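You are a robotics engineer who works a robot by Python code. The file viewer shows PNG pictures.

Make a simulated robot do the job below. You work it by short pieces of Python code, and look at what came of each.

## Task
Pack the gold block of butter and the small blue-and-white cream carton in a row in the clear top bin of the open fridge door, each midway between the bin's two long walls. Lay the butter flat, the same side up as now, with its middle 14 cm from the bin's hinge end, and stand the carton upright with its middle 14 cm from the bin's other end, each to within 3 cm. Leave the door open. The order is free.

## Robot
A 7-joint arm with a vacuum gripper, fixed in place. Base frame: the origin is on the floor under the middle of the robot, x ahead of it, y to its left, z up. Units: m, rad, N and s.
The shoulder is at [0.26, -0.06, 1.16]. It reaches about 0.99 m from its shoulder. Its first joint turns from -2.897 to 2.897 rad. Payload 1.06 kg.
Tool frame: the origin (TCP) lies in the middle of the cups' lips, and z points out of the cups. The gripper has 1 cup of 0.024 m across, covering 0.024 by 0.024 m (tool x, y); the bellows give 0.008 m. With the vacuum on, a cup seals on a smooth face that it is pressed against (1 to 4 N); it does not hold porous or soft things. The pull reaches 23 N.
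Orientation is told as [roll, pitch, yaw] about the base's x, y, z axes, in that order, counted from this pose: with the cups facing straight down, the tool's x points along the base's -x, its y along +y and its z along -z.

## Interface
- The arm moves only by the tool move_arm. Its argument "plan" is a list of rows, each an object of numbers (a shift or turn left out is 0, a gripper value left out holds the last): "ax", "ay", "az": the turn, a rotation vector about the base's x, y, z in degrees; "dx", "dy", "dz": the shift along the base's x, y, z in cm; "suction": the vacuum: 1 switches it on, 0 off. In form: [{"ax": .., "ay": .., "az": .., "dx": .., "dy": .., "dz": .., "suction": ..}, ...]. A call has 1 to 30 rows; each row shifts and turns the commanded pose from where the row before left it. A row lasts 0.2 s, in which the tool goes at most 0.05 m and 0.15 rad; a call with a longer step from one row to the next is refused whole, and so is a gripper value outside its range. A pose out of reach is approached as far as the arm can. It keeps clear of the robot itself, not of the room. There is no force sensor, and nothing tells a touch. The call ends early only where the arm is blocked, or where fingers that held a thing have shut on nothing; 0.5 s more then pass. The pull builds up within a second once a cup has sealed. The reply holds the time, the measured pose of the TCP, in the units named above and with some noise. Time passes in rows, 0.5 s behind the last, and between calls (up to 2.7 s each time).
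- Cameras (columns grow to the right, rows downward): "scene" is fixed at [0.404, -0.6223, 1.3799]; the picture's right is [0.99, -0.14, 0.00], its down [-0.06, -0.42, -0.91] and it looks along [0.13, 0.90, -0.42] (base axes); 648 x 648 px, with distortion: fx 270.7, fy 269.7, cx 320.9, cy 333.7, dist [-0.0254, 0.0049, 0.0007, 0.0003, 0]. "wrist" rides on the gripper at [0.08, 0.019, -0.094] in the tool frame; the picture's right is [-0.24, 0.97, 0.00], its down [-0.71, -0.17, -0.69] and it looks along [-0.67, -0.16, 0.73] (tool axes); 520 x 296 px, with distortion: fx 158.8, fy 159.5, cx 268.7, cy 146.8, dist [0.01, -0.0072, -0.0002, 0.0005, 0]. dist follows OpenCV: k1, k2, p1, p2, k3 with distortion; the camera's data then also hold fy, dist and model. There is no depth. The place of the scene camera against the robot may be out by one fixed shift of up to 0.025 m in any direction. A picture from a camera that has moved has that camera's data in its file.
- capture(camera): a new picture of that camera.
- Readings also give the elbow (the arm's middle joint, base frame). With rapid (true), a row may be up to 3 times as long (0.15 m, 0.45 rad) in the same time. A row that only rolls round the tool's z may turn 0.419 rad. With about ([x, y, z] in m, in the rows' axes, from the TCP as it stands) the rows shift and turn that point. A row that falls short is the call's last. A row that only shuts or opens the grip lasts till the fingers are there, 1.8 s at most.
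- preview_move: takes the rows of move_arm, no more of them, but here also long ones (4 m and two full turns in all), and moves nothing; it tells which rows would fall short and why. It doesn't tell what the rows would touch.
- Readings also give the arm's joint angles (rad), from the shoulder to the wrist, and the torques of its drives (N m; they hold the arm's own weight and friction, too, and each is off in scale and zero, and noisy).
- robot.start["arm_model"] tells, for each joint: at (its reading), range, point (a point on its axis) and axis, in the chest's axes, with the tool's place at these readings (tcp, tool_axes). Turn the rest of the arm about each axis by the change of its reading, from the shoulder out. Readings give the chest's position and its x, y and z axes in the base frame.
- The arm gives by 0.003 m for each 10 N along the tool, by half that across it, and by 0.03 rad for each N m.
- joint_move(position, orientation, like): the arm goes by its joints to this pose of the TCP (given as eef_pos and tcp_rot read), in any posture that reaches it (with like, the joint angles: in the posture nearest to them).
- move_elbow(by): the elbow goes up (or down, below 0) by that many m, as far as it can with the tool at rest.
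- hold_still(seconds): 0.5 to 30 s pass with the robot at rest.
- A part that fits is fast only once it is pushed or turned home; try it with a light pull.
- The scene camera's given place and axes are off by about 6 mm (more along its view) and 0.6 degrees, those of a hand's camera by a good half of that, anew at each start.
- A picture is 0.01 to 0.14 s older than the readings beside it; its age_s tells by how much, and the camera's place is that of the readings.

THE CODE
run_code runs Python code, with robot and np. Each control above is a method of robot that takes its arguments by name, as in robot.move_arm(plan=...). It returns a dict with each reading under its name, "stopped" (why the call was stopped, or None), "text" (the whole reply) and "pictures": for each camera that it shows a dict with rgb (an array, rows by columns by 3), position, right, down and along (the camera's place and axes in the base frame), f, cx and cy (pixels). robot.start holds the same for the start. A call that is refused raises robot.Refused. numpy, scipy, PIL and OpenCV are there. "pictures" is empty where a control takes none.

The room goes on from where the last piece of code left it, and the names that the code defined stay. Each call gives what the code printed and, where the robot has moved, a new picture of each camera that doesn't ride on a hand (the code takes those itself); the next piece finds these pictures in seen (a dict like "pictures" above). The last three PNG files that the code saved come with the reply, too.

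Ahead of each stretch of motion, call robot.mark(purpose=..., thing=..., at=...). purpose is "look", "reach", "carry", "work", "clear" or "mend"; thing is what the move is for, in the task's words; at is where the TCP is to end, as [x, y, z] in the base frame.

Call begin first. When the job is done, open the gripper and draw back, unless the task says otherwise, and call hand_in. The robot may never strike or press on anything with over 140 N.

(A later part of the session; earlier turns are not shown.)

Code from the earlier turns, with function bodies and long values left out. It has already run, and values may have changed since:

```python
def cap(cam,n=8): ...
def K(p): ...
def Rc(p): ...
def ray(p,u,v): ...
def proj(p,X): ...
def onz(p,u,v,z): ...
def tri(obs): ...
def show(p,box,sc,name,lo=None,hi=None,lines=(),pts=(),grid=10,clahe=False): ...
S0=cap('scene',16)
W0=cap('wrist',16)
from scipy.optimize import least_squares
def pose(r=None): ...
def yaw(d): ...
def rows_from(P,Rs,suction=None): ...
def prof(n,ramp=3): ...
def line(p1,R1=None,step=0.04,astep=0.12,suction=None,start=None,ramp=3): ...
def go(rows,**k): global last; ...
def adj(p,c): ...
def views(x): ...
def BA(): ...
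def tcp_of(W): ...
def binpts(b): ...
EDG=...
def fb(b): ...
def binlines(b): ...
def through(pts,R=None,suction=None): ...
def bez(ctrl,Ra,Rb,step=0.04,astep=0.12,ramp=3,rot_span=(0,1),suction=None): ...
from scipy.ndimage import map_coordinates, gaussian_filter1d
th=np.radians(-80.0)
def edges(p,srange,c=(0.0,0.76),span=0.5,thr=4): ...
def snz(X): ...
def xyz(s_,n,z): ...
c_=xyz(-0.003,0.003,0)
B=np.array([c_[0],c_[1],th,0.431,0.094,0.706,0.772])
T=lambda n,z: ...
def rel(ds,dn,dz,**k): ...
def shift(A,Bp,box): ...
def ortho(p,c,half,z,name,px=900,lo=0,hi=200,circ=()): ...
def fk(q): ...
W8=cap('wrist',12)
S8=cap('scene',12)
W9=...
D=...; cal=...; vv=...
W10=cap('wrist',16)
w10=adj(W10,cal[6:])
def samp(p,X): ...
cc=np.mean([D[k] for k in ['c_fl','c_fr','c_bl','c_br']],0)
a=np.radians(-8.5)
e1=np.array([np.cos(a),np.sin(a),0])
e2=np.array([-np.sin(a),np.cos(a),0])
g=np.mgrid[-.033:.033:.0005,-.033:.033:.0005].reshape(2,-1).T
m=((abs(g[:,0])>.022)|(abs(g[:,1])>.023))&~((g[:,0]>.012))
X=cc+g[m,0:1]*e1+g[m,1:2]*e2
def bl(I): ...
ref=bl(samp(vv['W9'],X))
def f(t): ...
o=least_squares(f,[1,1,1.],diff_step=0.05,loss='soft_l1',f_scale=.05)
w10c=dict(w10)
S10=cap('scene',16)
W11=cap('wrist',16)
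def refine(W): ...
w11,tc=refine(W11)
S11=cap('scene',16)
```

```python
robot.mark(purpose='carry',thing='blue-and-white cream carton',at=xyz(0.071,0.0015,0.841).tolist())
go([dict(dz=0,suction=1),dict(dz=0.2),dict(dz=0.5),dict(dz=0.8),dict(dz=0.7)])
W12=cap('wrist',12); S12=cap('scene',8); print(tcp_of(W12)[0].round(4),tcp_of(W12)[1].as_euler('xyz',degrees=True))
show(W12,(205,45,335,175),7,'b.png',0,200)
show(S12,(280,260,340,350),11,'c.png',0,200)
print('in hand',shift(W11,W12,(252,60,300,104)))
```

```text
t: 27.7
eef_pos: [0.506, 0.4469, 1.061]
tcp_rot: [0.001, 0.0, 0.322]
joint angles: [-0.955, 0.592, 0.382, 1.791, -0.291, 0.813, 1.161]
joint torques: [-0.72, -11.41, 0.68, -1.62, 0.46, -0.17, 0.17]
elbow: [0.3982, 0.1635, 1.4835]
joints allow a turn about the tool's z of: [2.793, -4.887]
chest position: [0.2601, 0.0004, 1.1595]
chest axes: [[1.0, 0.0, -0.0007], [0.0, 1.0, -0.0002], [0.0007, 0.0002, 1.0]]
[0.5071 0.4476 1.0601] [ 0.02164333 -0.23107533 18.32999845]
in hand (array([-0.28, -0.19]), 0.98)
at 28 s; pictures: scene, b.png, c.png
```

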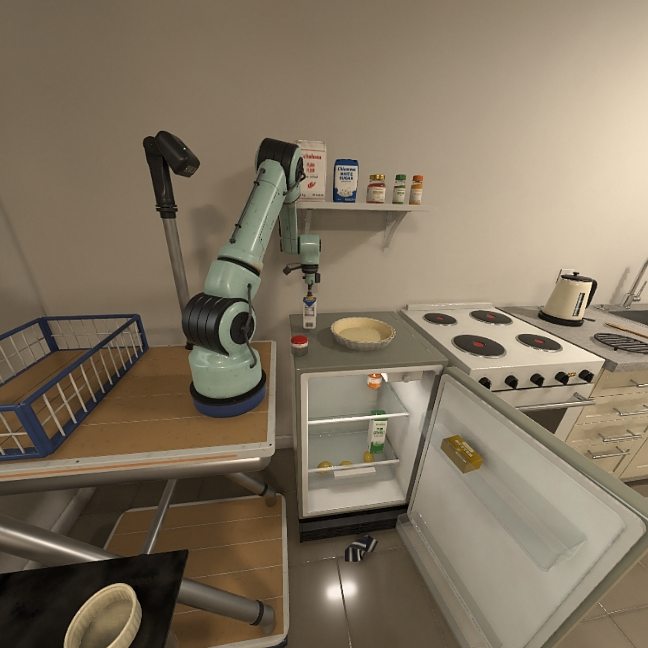

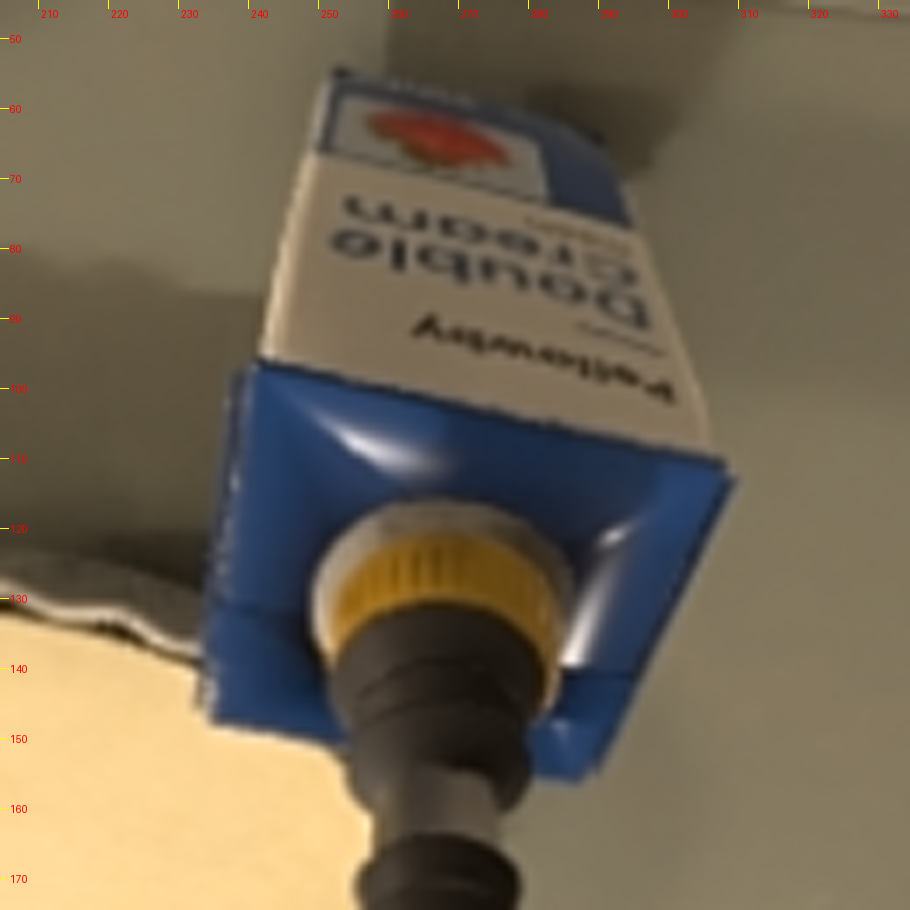

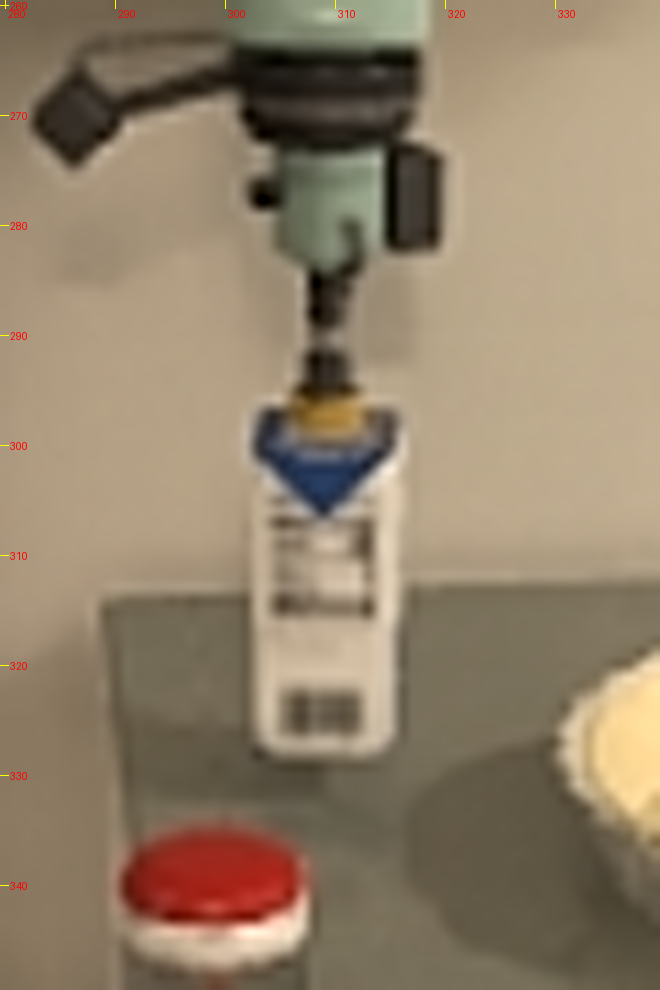

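```python
print('dish',[onz(vv['S'],*q,0.945).round(3) for q in [(330.5,327),(395,331),(365,343),(358,317)]], tri([(vv['S'],330.5,327),(vv['W9'],195,117)])[0])
p,R=tcp_of(W12)
hov=xyz(0.071,-0.006,0.935)
rows,P=bez([p,[0.512,0.41,1.19],[0.66,0.05,1.12],xyz(0.071,-0.025,1.10),hov],R,yaw(-53.1),step=0.04,ramp=4,rot_span=(0.05,0.9))
print(len(rows),np.c_[P,[snz(q)[1] for q in P]].round(3)); print(robot.preview_move(plan=rows+[dict(dz=-10,dx=.7)])['text'])
```

```text
dish [array([0.587, 0.377, 0.945]), array([0.838, 0.313, 0.945]), array([0.685, 0.221, 0.945]), array([0.731, 0.477, 0.945])] [0.57578787 0.34245024 0.95727041]
27 [[ 0.507  0.448  1.06  -0.297]
 [ 0.507  0.445  1.067 -0.297]
 [ 0.51   0.437  1.081 -0.297]
 [ 0.516  0.419  1.098 -0.294]
 [ 0.528  0.389  1.113 -0.287]
 [ 0.543  0.354  1.123 -0.278]
 [ 0.559  0.319  1.128 -0.269]
 [ 0.575  0.284  1.131 -0.258]
 [ 0.593  0.249  1.132 -0.247]
 [ 0.611  0.215  1.131 -0.236]
 [ 0.629  0.18   1.129 -0.224]
 [ 0.648  0.146  1.127 -0.211]
 [ 0.667  0.113  1.123 -0.198]
 [ 0.686  0.079  1.119 -0.185]
 [ 0.706  0.046  1.113 -0.171]
 [ 0.727  0.013  1.107 -0.157]
 [ 0.747 -0.019  1.101 -0.142]
 [ 0.768 -0.051  1.093 -0.127]
 [ 0.789 -0.082  1.084 -0.112]
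 [ 0.81  -0.113  1.074 -0.096]
 [ 0.832 -0.143  1.062 -0.08 ]
 [ 0.854 -0.172  1.047 -0.063]
 [ 0.875 -0.2    1.03  -0.047]
 [ 0.896 -0.224  1.008 -0.031]
 [ 0.913 -0.242  0.981 -0.018]
 [ 0.922 -0.249  0.958 -0.01 ]
 [ 0.925 -0.251  0.942 -0.007]
 [ 0.926 -0.251  0.935 -0.006]]
every row is in reach
at 28 s; pictures: scene
```

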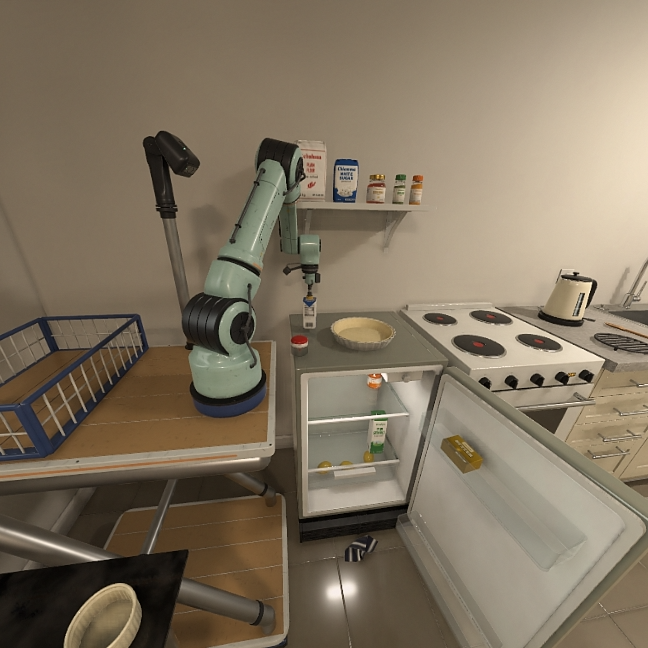

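```python
go(rows)
W13=cap('wrist',16); S13=cap('scene',12); print(snz(tcp_of(W13)[0]).round(4),tcp_of(W13)[1].as_euler('xyz',degrees=True))
print('in hand',shift(W11,W13,(252,60,300,104)),'door',shift(S0,S13,(590,490,645,570)))
c_=xyz(-0.003,0.0015,0); B=np.array([c_[0],c_[1],th,0.429,0.095,0.7045,0.7715])
w13=adj(W13,cal[6:])
Pb=binpts(B); L=[((Pb[a]*.8+Pb[b]*.2) if a[0]=='h' else Pb[a],Pb[b]) for a,b in EDG if b[0]=='f']
show(w13,(150,0,420,220),5,'a.png',grid=20,lines=L)
show(w13,(200,0,380,180),7,'b.png',clahe=(6,5))
show(adj(S13,cal[:6]),(400,380,620,590),5,'c.png',lines=binlines(B))
```

```text
t: 34.0
eef_pos: [0.9241, -0.2548, 0.935]
tcp_rot: [0.002, -0.001, -0.921]
joint angles: [0.171, 1.047, -0.031, 1.197, 0.037, 0.895, 0.712]
joint torques: [-1.04, -17.43, 0.22, -1.72, 0.55, -0.12, 0.23]
elbow: [0.6303, -0.1273, 1.3339]
joints allow a turn about the tool's z of: [2.618, -4.363]
chest position: [0.2603, -0.0002, 1.1595]
chest axes: [[1.0, 0.0, -0.001], [0.0, 1.0, 0.0003], [0.001, -0.0003, 1.0]]
[ 0.0748 -0.0069  0.9345] [ 1.28076267e-01 -4.42019161e-02 -5.28591184e+01]
Traceback (most recent call last):
  File "code32", line 4, in <module>
    print('in hand',shift(W11,W13,(252,60,300,104)),'door',shift(S0,S13,(590,490,645,570)))
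                    ~~~~~^^^^^^^^^^^^^^^^^^^^^^^^^^
  File "code20", line 9, in shift
    c,M=cv2.findTransformECC(a[y0:y1,x0:x1].copy(),b,M,cv2.MOTION_TRANSLATION,(3,100,1e-6),None,1); return (M[:,2]-[x0,y0]).round(2),round(c,3)
        ~~~~~~~~~~~~~~~~~~~~^^^^^^^^^^^^^^^^^^^^^^^^^^^^^^^^^^^^^^^^^^^^^^^^^^^^^^^^^^^^^^^^^^^^^^
cv2.error: OpenCV(4.12.0) /io/opencv/modules/video/src/ecc.cpp:589: error: (-7:Iterations do not converge) The algorithm stopped before its convergence. The correlation is going to be minimized. Images may be uncorrelated or non-overlapped in function 'findTransformECC'
at 34 s; pictures: scene
```

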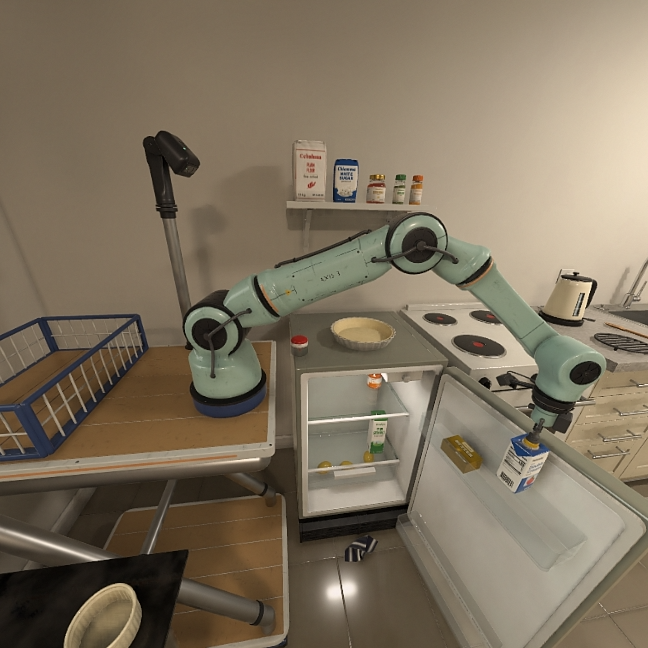

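```python
print('door',shift(S0,S13,(590,490,645,570)))
c_=xyz(-0.003,0.0015,0); B=np.array([c_[0],c_[1],th,0.429,0.095,0.7045,0.7715])
w13=adj(W13,cal[6:])
Pb=binpts(B); L=[((Pb[a]*.7+Pb[b]*.3) if a[0]=='h' else Pb[a],Pb[b]) for a,b in EDG if b[0]=='f']
show(w13,(150,0,420,220),5,'a.png',grid=20,lines=L)
show(W13,(205,45,335,175),7,'b.png',0,200)
show(adj(S13,cal[:6]),(400,380,620,590),5,'c.png',lines=binlines(B))
```

```text
door (array([0.01, 0.02]), 0.999)
at 34 s; pictures: a.png, b.png, c.png
```

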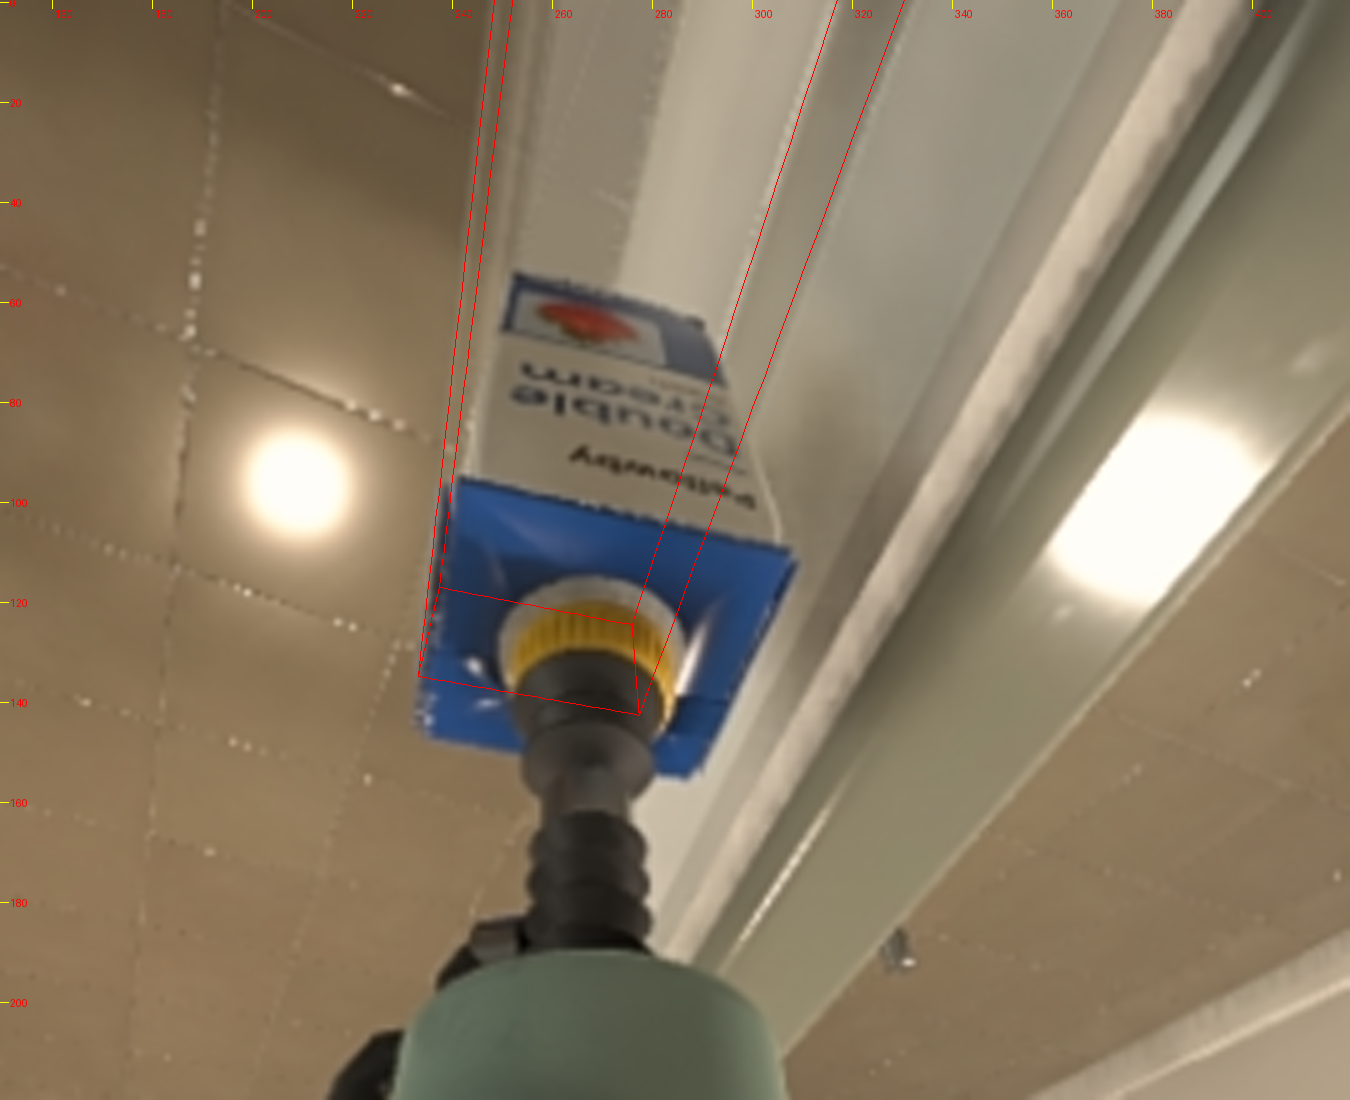

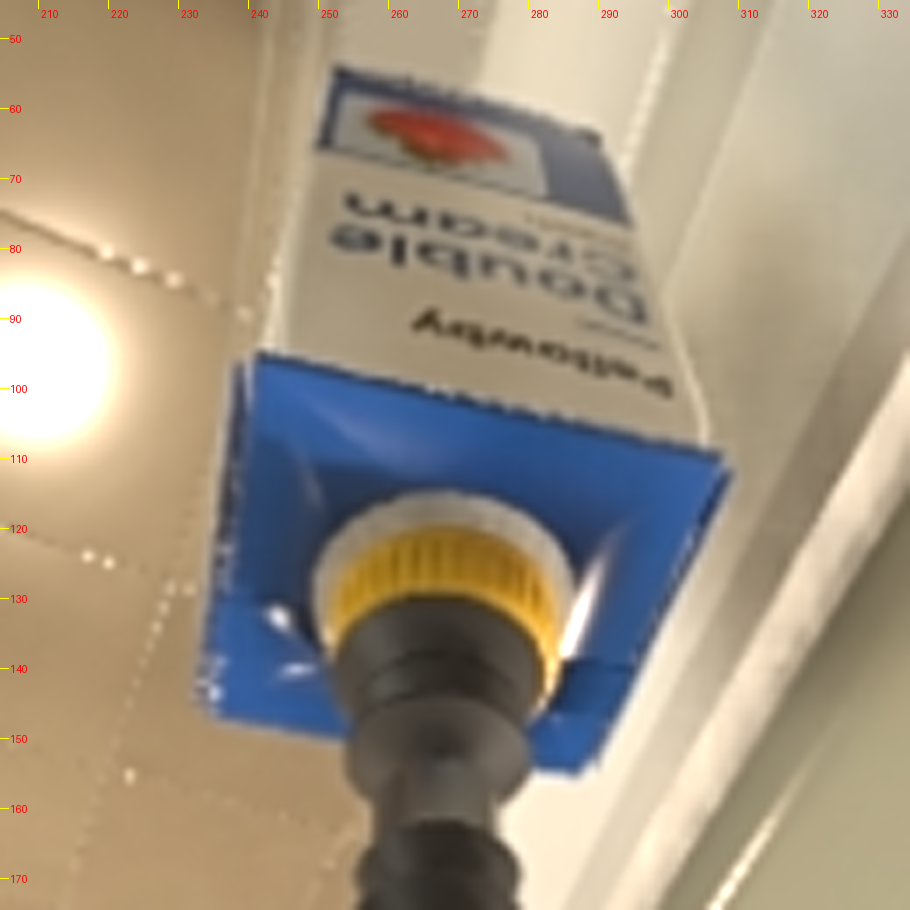

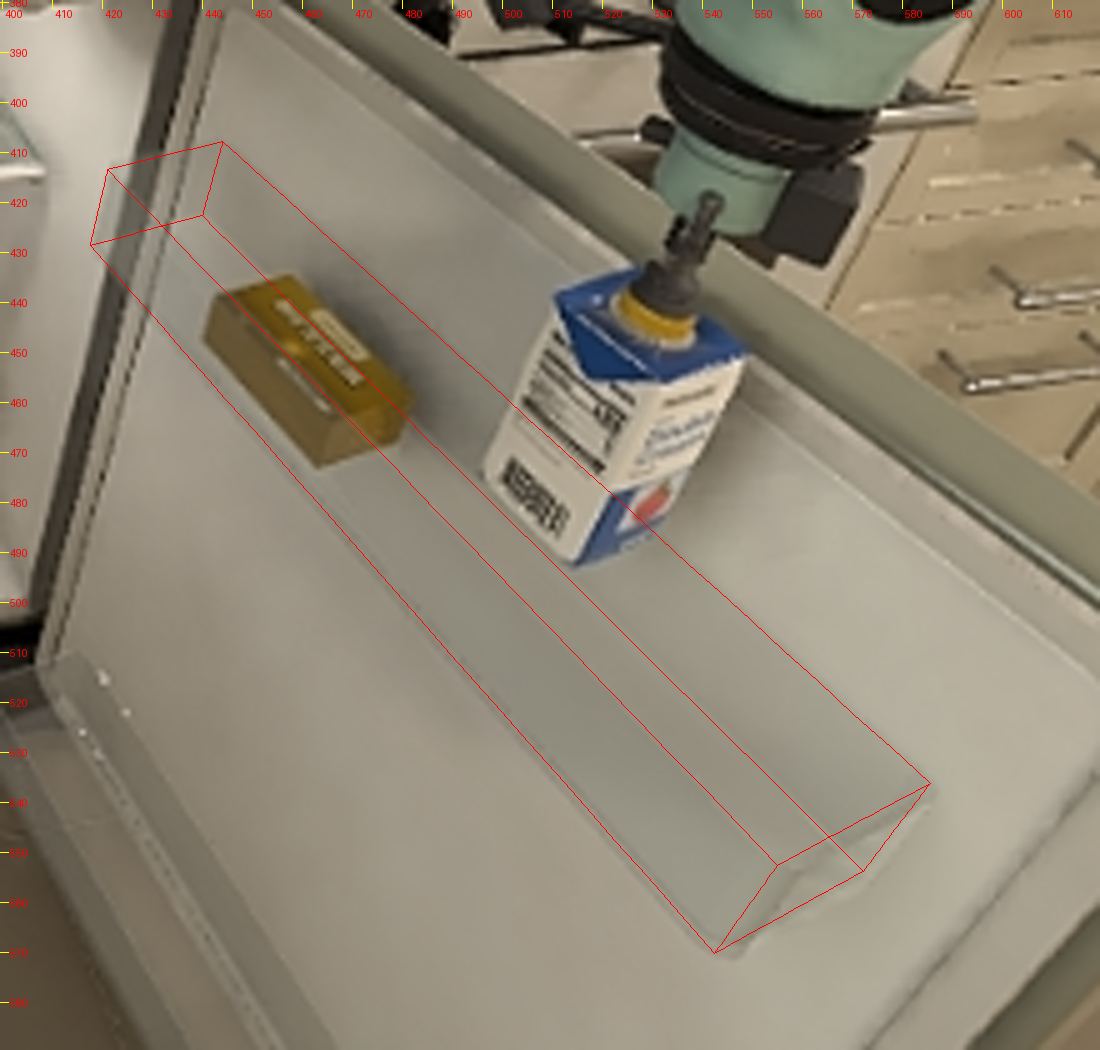

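```python
go([rel(-1,2.5,-7),rel(-1,3,-14),rel(0,1.2,-18),rel(0,0,-18),rel(0,0,-15),rel(0,0,-10),rel(0,0,-6),rel(0,0,-3.5),rel(0,0,-2),rel(0,0,-1.5)])
W14=cap('wrist',16); S14=cap('scene',12); print(snz(tcp_of(W14)[0]).round(4),tcp_of(W14)[1].as_euler('xyz',degrees=True))
w14=adj(W14,cal[6:])
show(w14,(180,0,400,200),6,'b.png',clahe=(6,4))
show(adj(S14,cal[:6]),(400,380,620,590),5,'c.png')
print('door',shift(S0,S14,(590,490,645,570)))
```

```text
t: 36.2
eef_pos: [0.9295, -0.2488, 0.8424]
tcp_rot: [0.0, 0.001, -0.921]
joint angles: [0.168, 1.215, -0.023, 1.121, 0.033, 0.806, 0.724]
joint torques: [-0.65, -15.08, 0.44, -0.41, 0.74, -0.28, 0.13]
elbow: [0.6547, -0.1267, 1.2688]
joints allow a turn about the tool's z of: [2.618, -4.363]
chest position: [0.2602, -0.0002, 1.1595]
chest axes: [[1.0, 0.0, -0.0008], [0.0, 1.0, 0.0002], [0.0008, -0.0002, 1.0]]
[ 0.071  -0.002   0.8409] [ -0.06221466   0.0697818  -52.87858185]
door (array([0.01, 0.01]), 0.999)
at 36 s; pictures: scene, b.png, c.png
```

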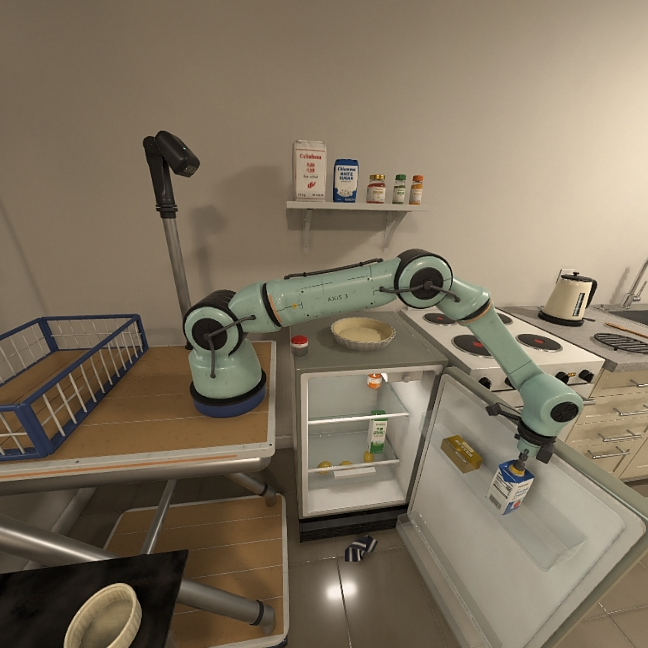

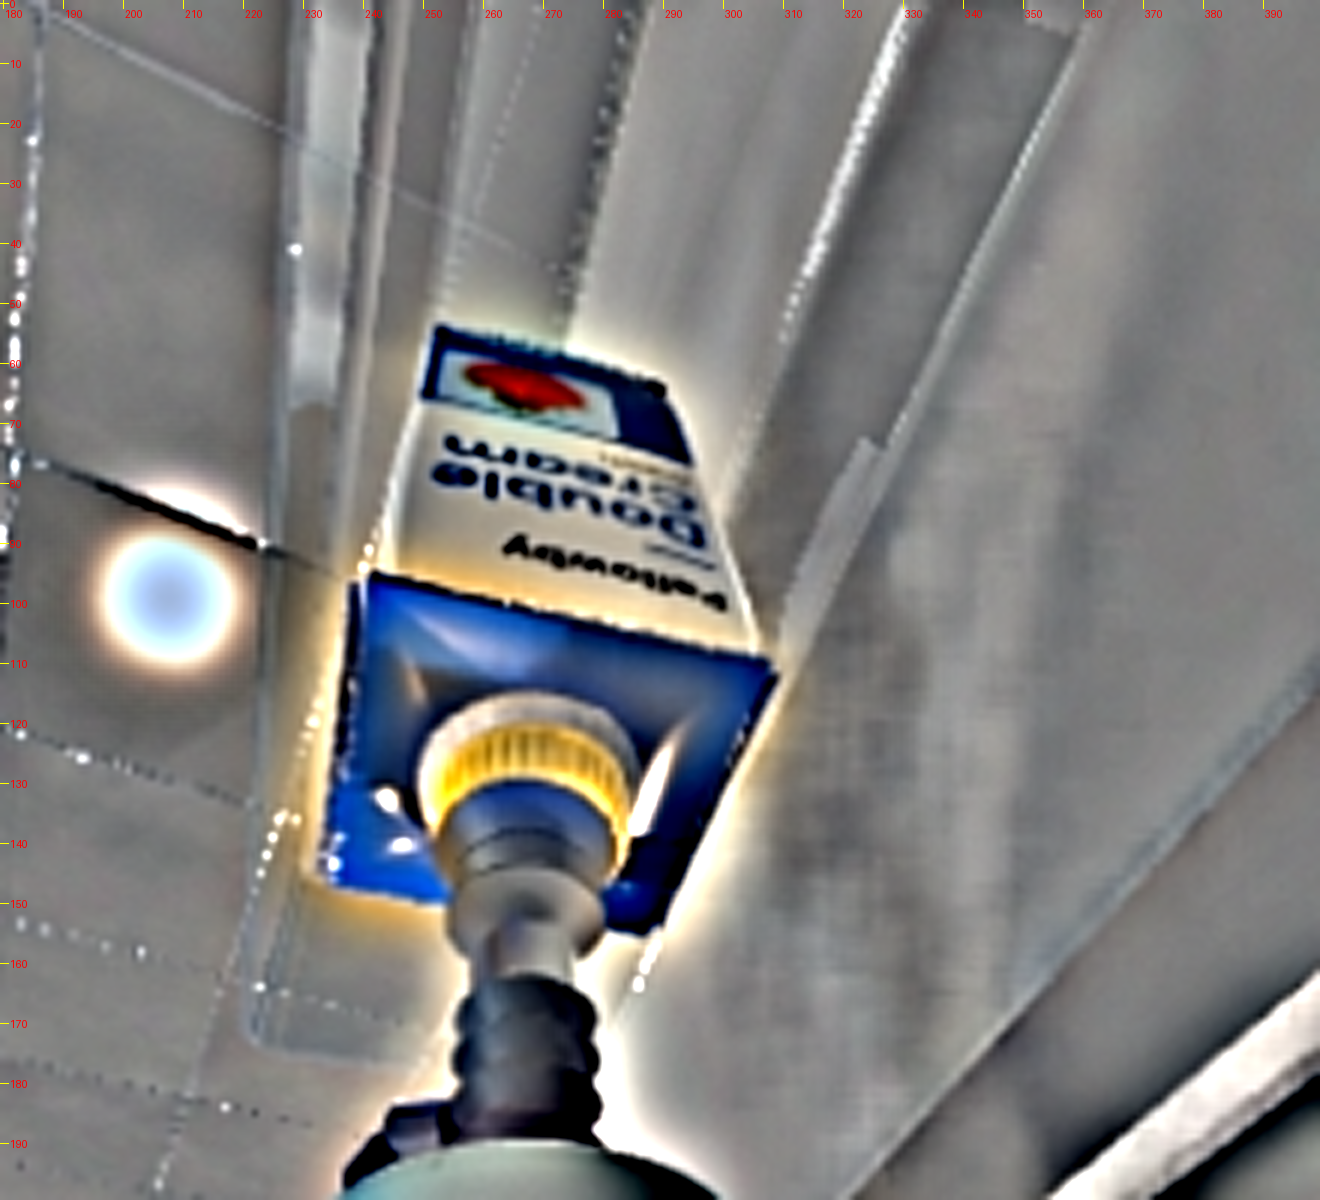

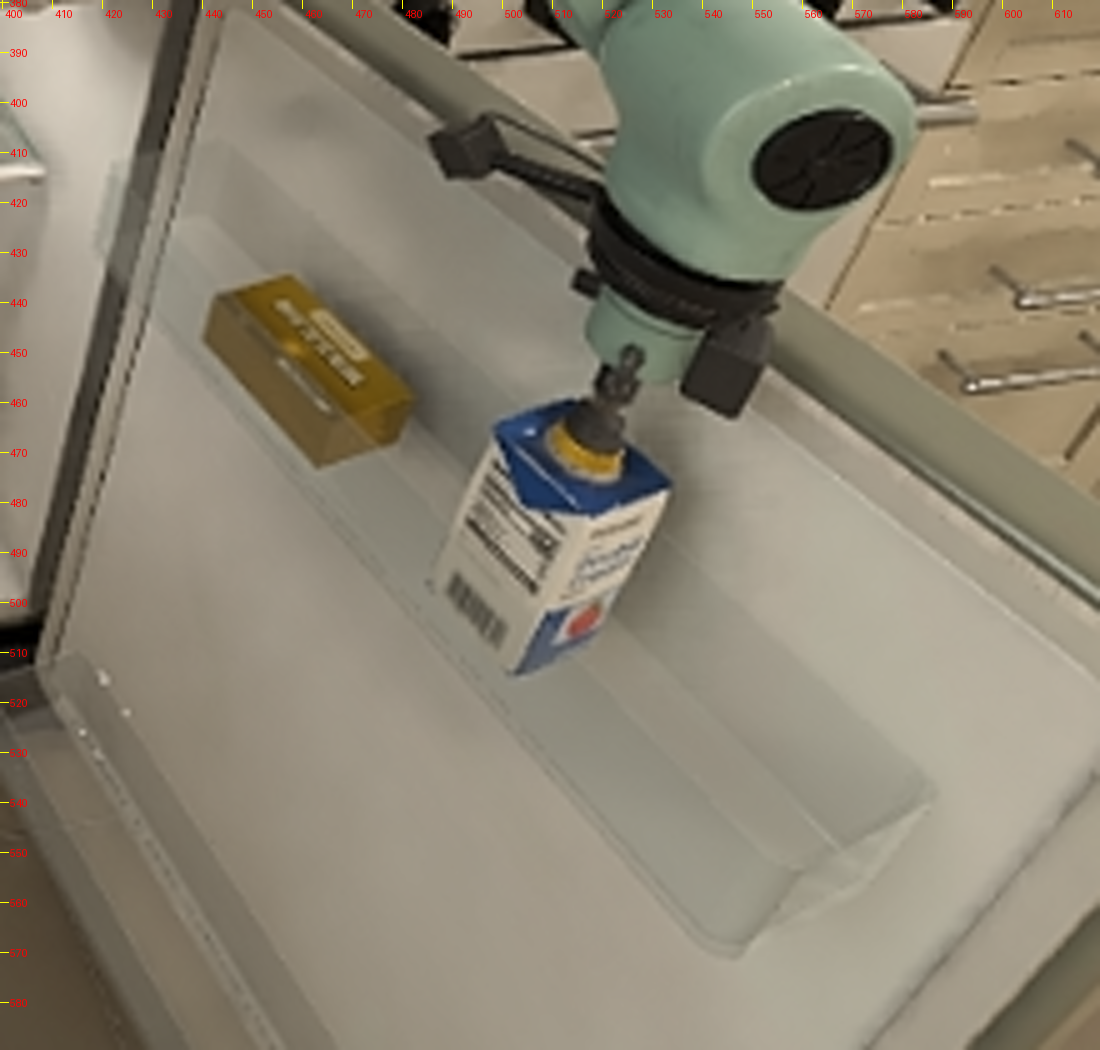

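```python
for nm,q,z in [('front inner',(228.3,50),.7715),('front inner',(223.3,150),.7715),('back inner',(338,50),.7715),('free end',(238,175.3),.7715),('bottom l',(252.3,53.5),.7045),('bottom r',(290.5,63.3),.7045),('top fl',(240,94.5),.8268),('top bl',(308.5,109.5),.8268),('top fr',(234,147),.8268),('top br',(288,156),.8268)]:
    print(nm,snz(onz(w14,*q,z)).round(4))
w8=adj(W8,cal[6:])
print('butter',np.mean([snz(onz(w8,*q,.7442)) for q in [(265.5,40),(313.7,55.3),(287.5,119.5),(251.3,111.3)]],0).round(4),'hinge end',snz(D['hbt']).round(4))
```

```text
front inner [ 0.0323 -0.0469  0.7715]
front inner [ 0.1603 -0.0456  0.7715]
back inner [0.0093 0.0495 0.7715]
free end [ 0.2151 -0.0188  0.7715]
bottom l [ 0.046  -0.0272  0.7045]
bottom r [0.0455 0.0244 0.7045]
top fl [ 0.0444 -0.0283  0.8268]
top bl [0.0443 0.0246 0.8268]
top fr [ 0.097  -0.0278  0.8268]
top br [0.0972 0.0255 0.8268]
butter [-7.730e-02  6.000e-04  7.442e-01] hinge end [-0.2163  0.0485  0.7739]
at 36 s; pictures: none, as the robot has not moved
```

```python
p,R=tcp_of(W14); tg=xyz(0.055,-0.13,1.02)
rows,P=bez([p+[0,0,0.004],xyz(0.071,-0.002,0.95),tg],R,R,step=0.04,ramp=3)
robot.mark(purpose='clear',thing='blue-and-white cream carton',at=tg.tolist())
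go([dict(suction=0),dict(dz=0),rel(0,0,0.5),rel(0,0,1),rel(0,0,4)]+rows)
W15=cap('wrist',12); S15=cap('scene',12)
print('door',shift(S0,S15,(590,490,645,570)),'butter',shift(S8,S15,(438,432,484,476)),'carton',shift(S14,S15,(485,478,530,516)),'timer',shift(S0,S15,(290,334,309,344)),'dish',shift(S0,S15,(328,315,397,352)))
show(W15,(0,0,520,296),3,'a.png',grid=0)
show(S15,(400,380,620,590),5,'c.png',grid=0)
```

```text
t: 39.8
eef_pos: [0.8005, -0.2578, 1.0209]
tcp_rot: [0.002, 0.002, -0.924]
joint angles: [0.178, 0.681, -0.077, 1.695, 0.073, 0.768, 0.632]
joint torques: [-0.75, -24.45, -1.69, -7.87, -0.65, 0.05, 0.21]
elbow: [0.5475, -0.1129, 1.4586]
joints allow a turn about the tool's z of: [2.967, -4.538]
chest position: [0.2615, -0.0005, 1.1587]
chest axes: [[1.0, 0.0, -0.0012], [0.0, 1.0, 0.0005], [0.0012, -0.0005, 1.0]]
door (array([0.02, 0.01]), 0.999) butter (array([0.07, 0.07]), 0.985) carton (array([-0.04, -0.03]), 0.997) timer (array([-0.09, -0.41]), 0.952) dish (array([ 0.27, -0.06]), 0.966)
at 40 s; pictures: scene, a.png, c.png
```

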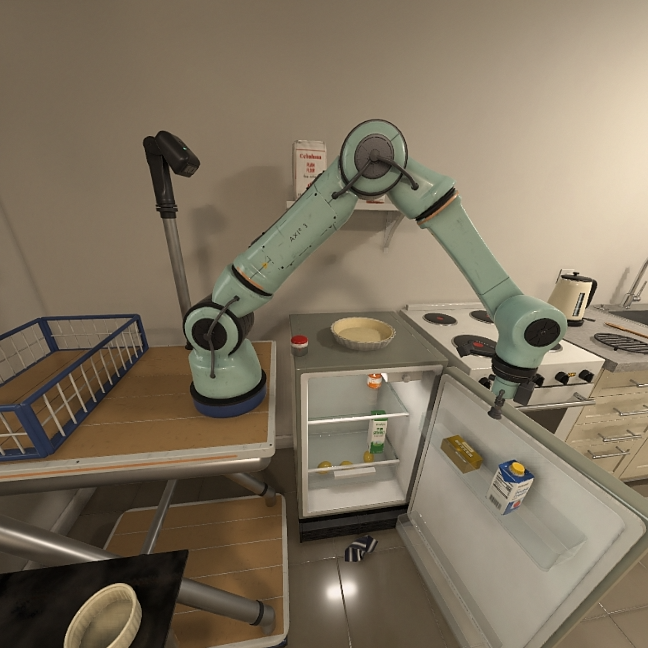

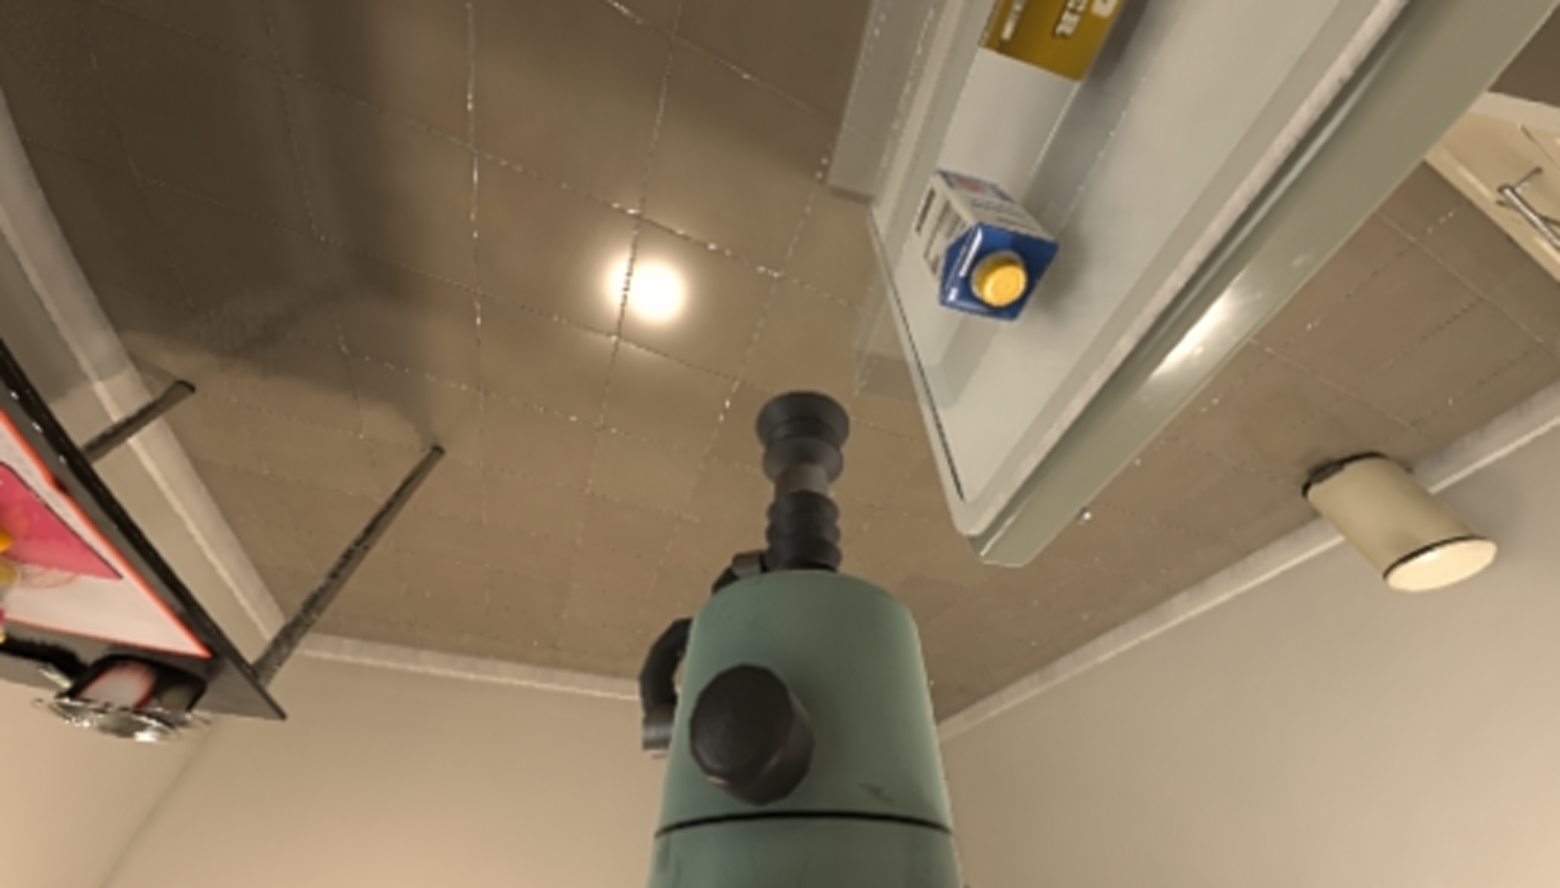

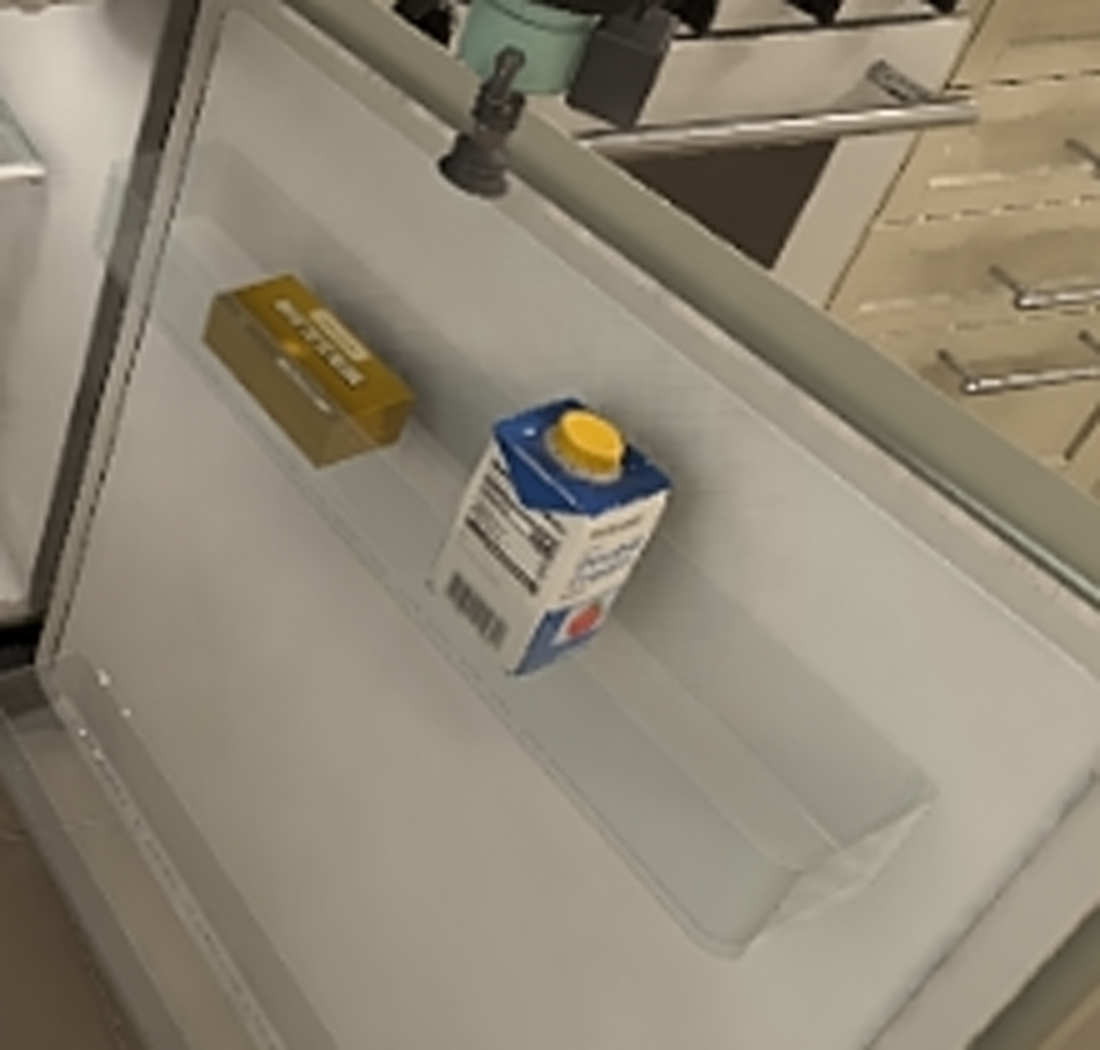

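Request:
hand_in()

```text
Handed in.
```

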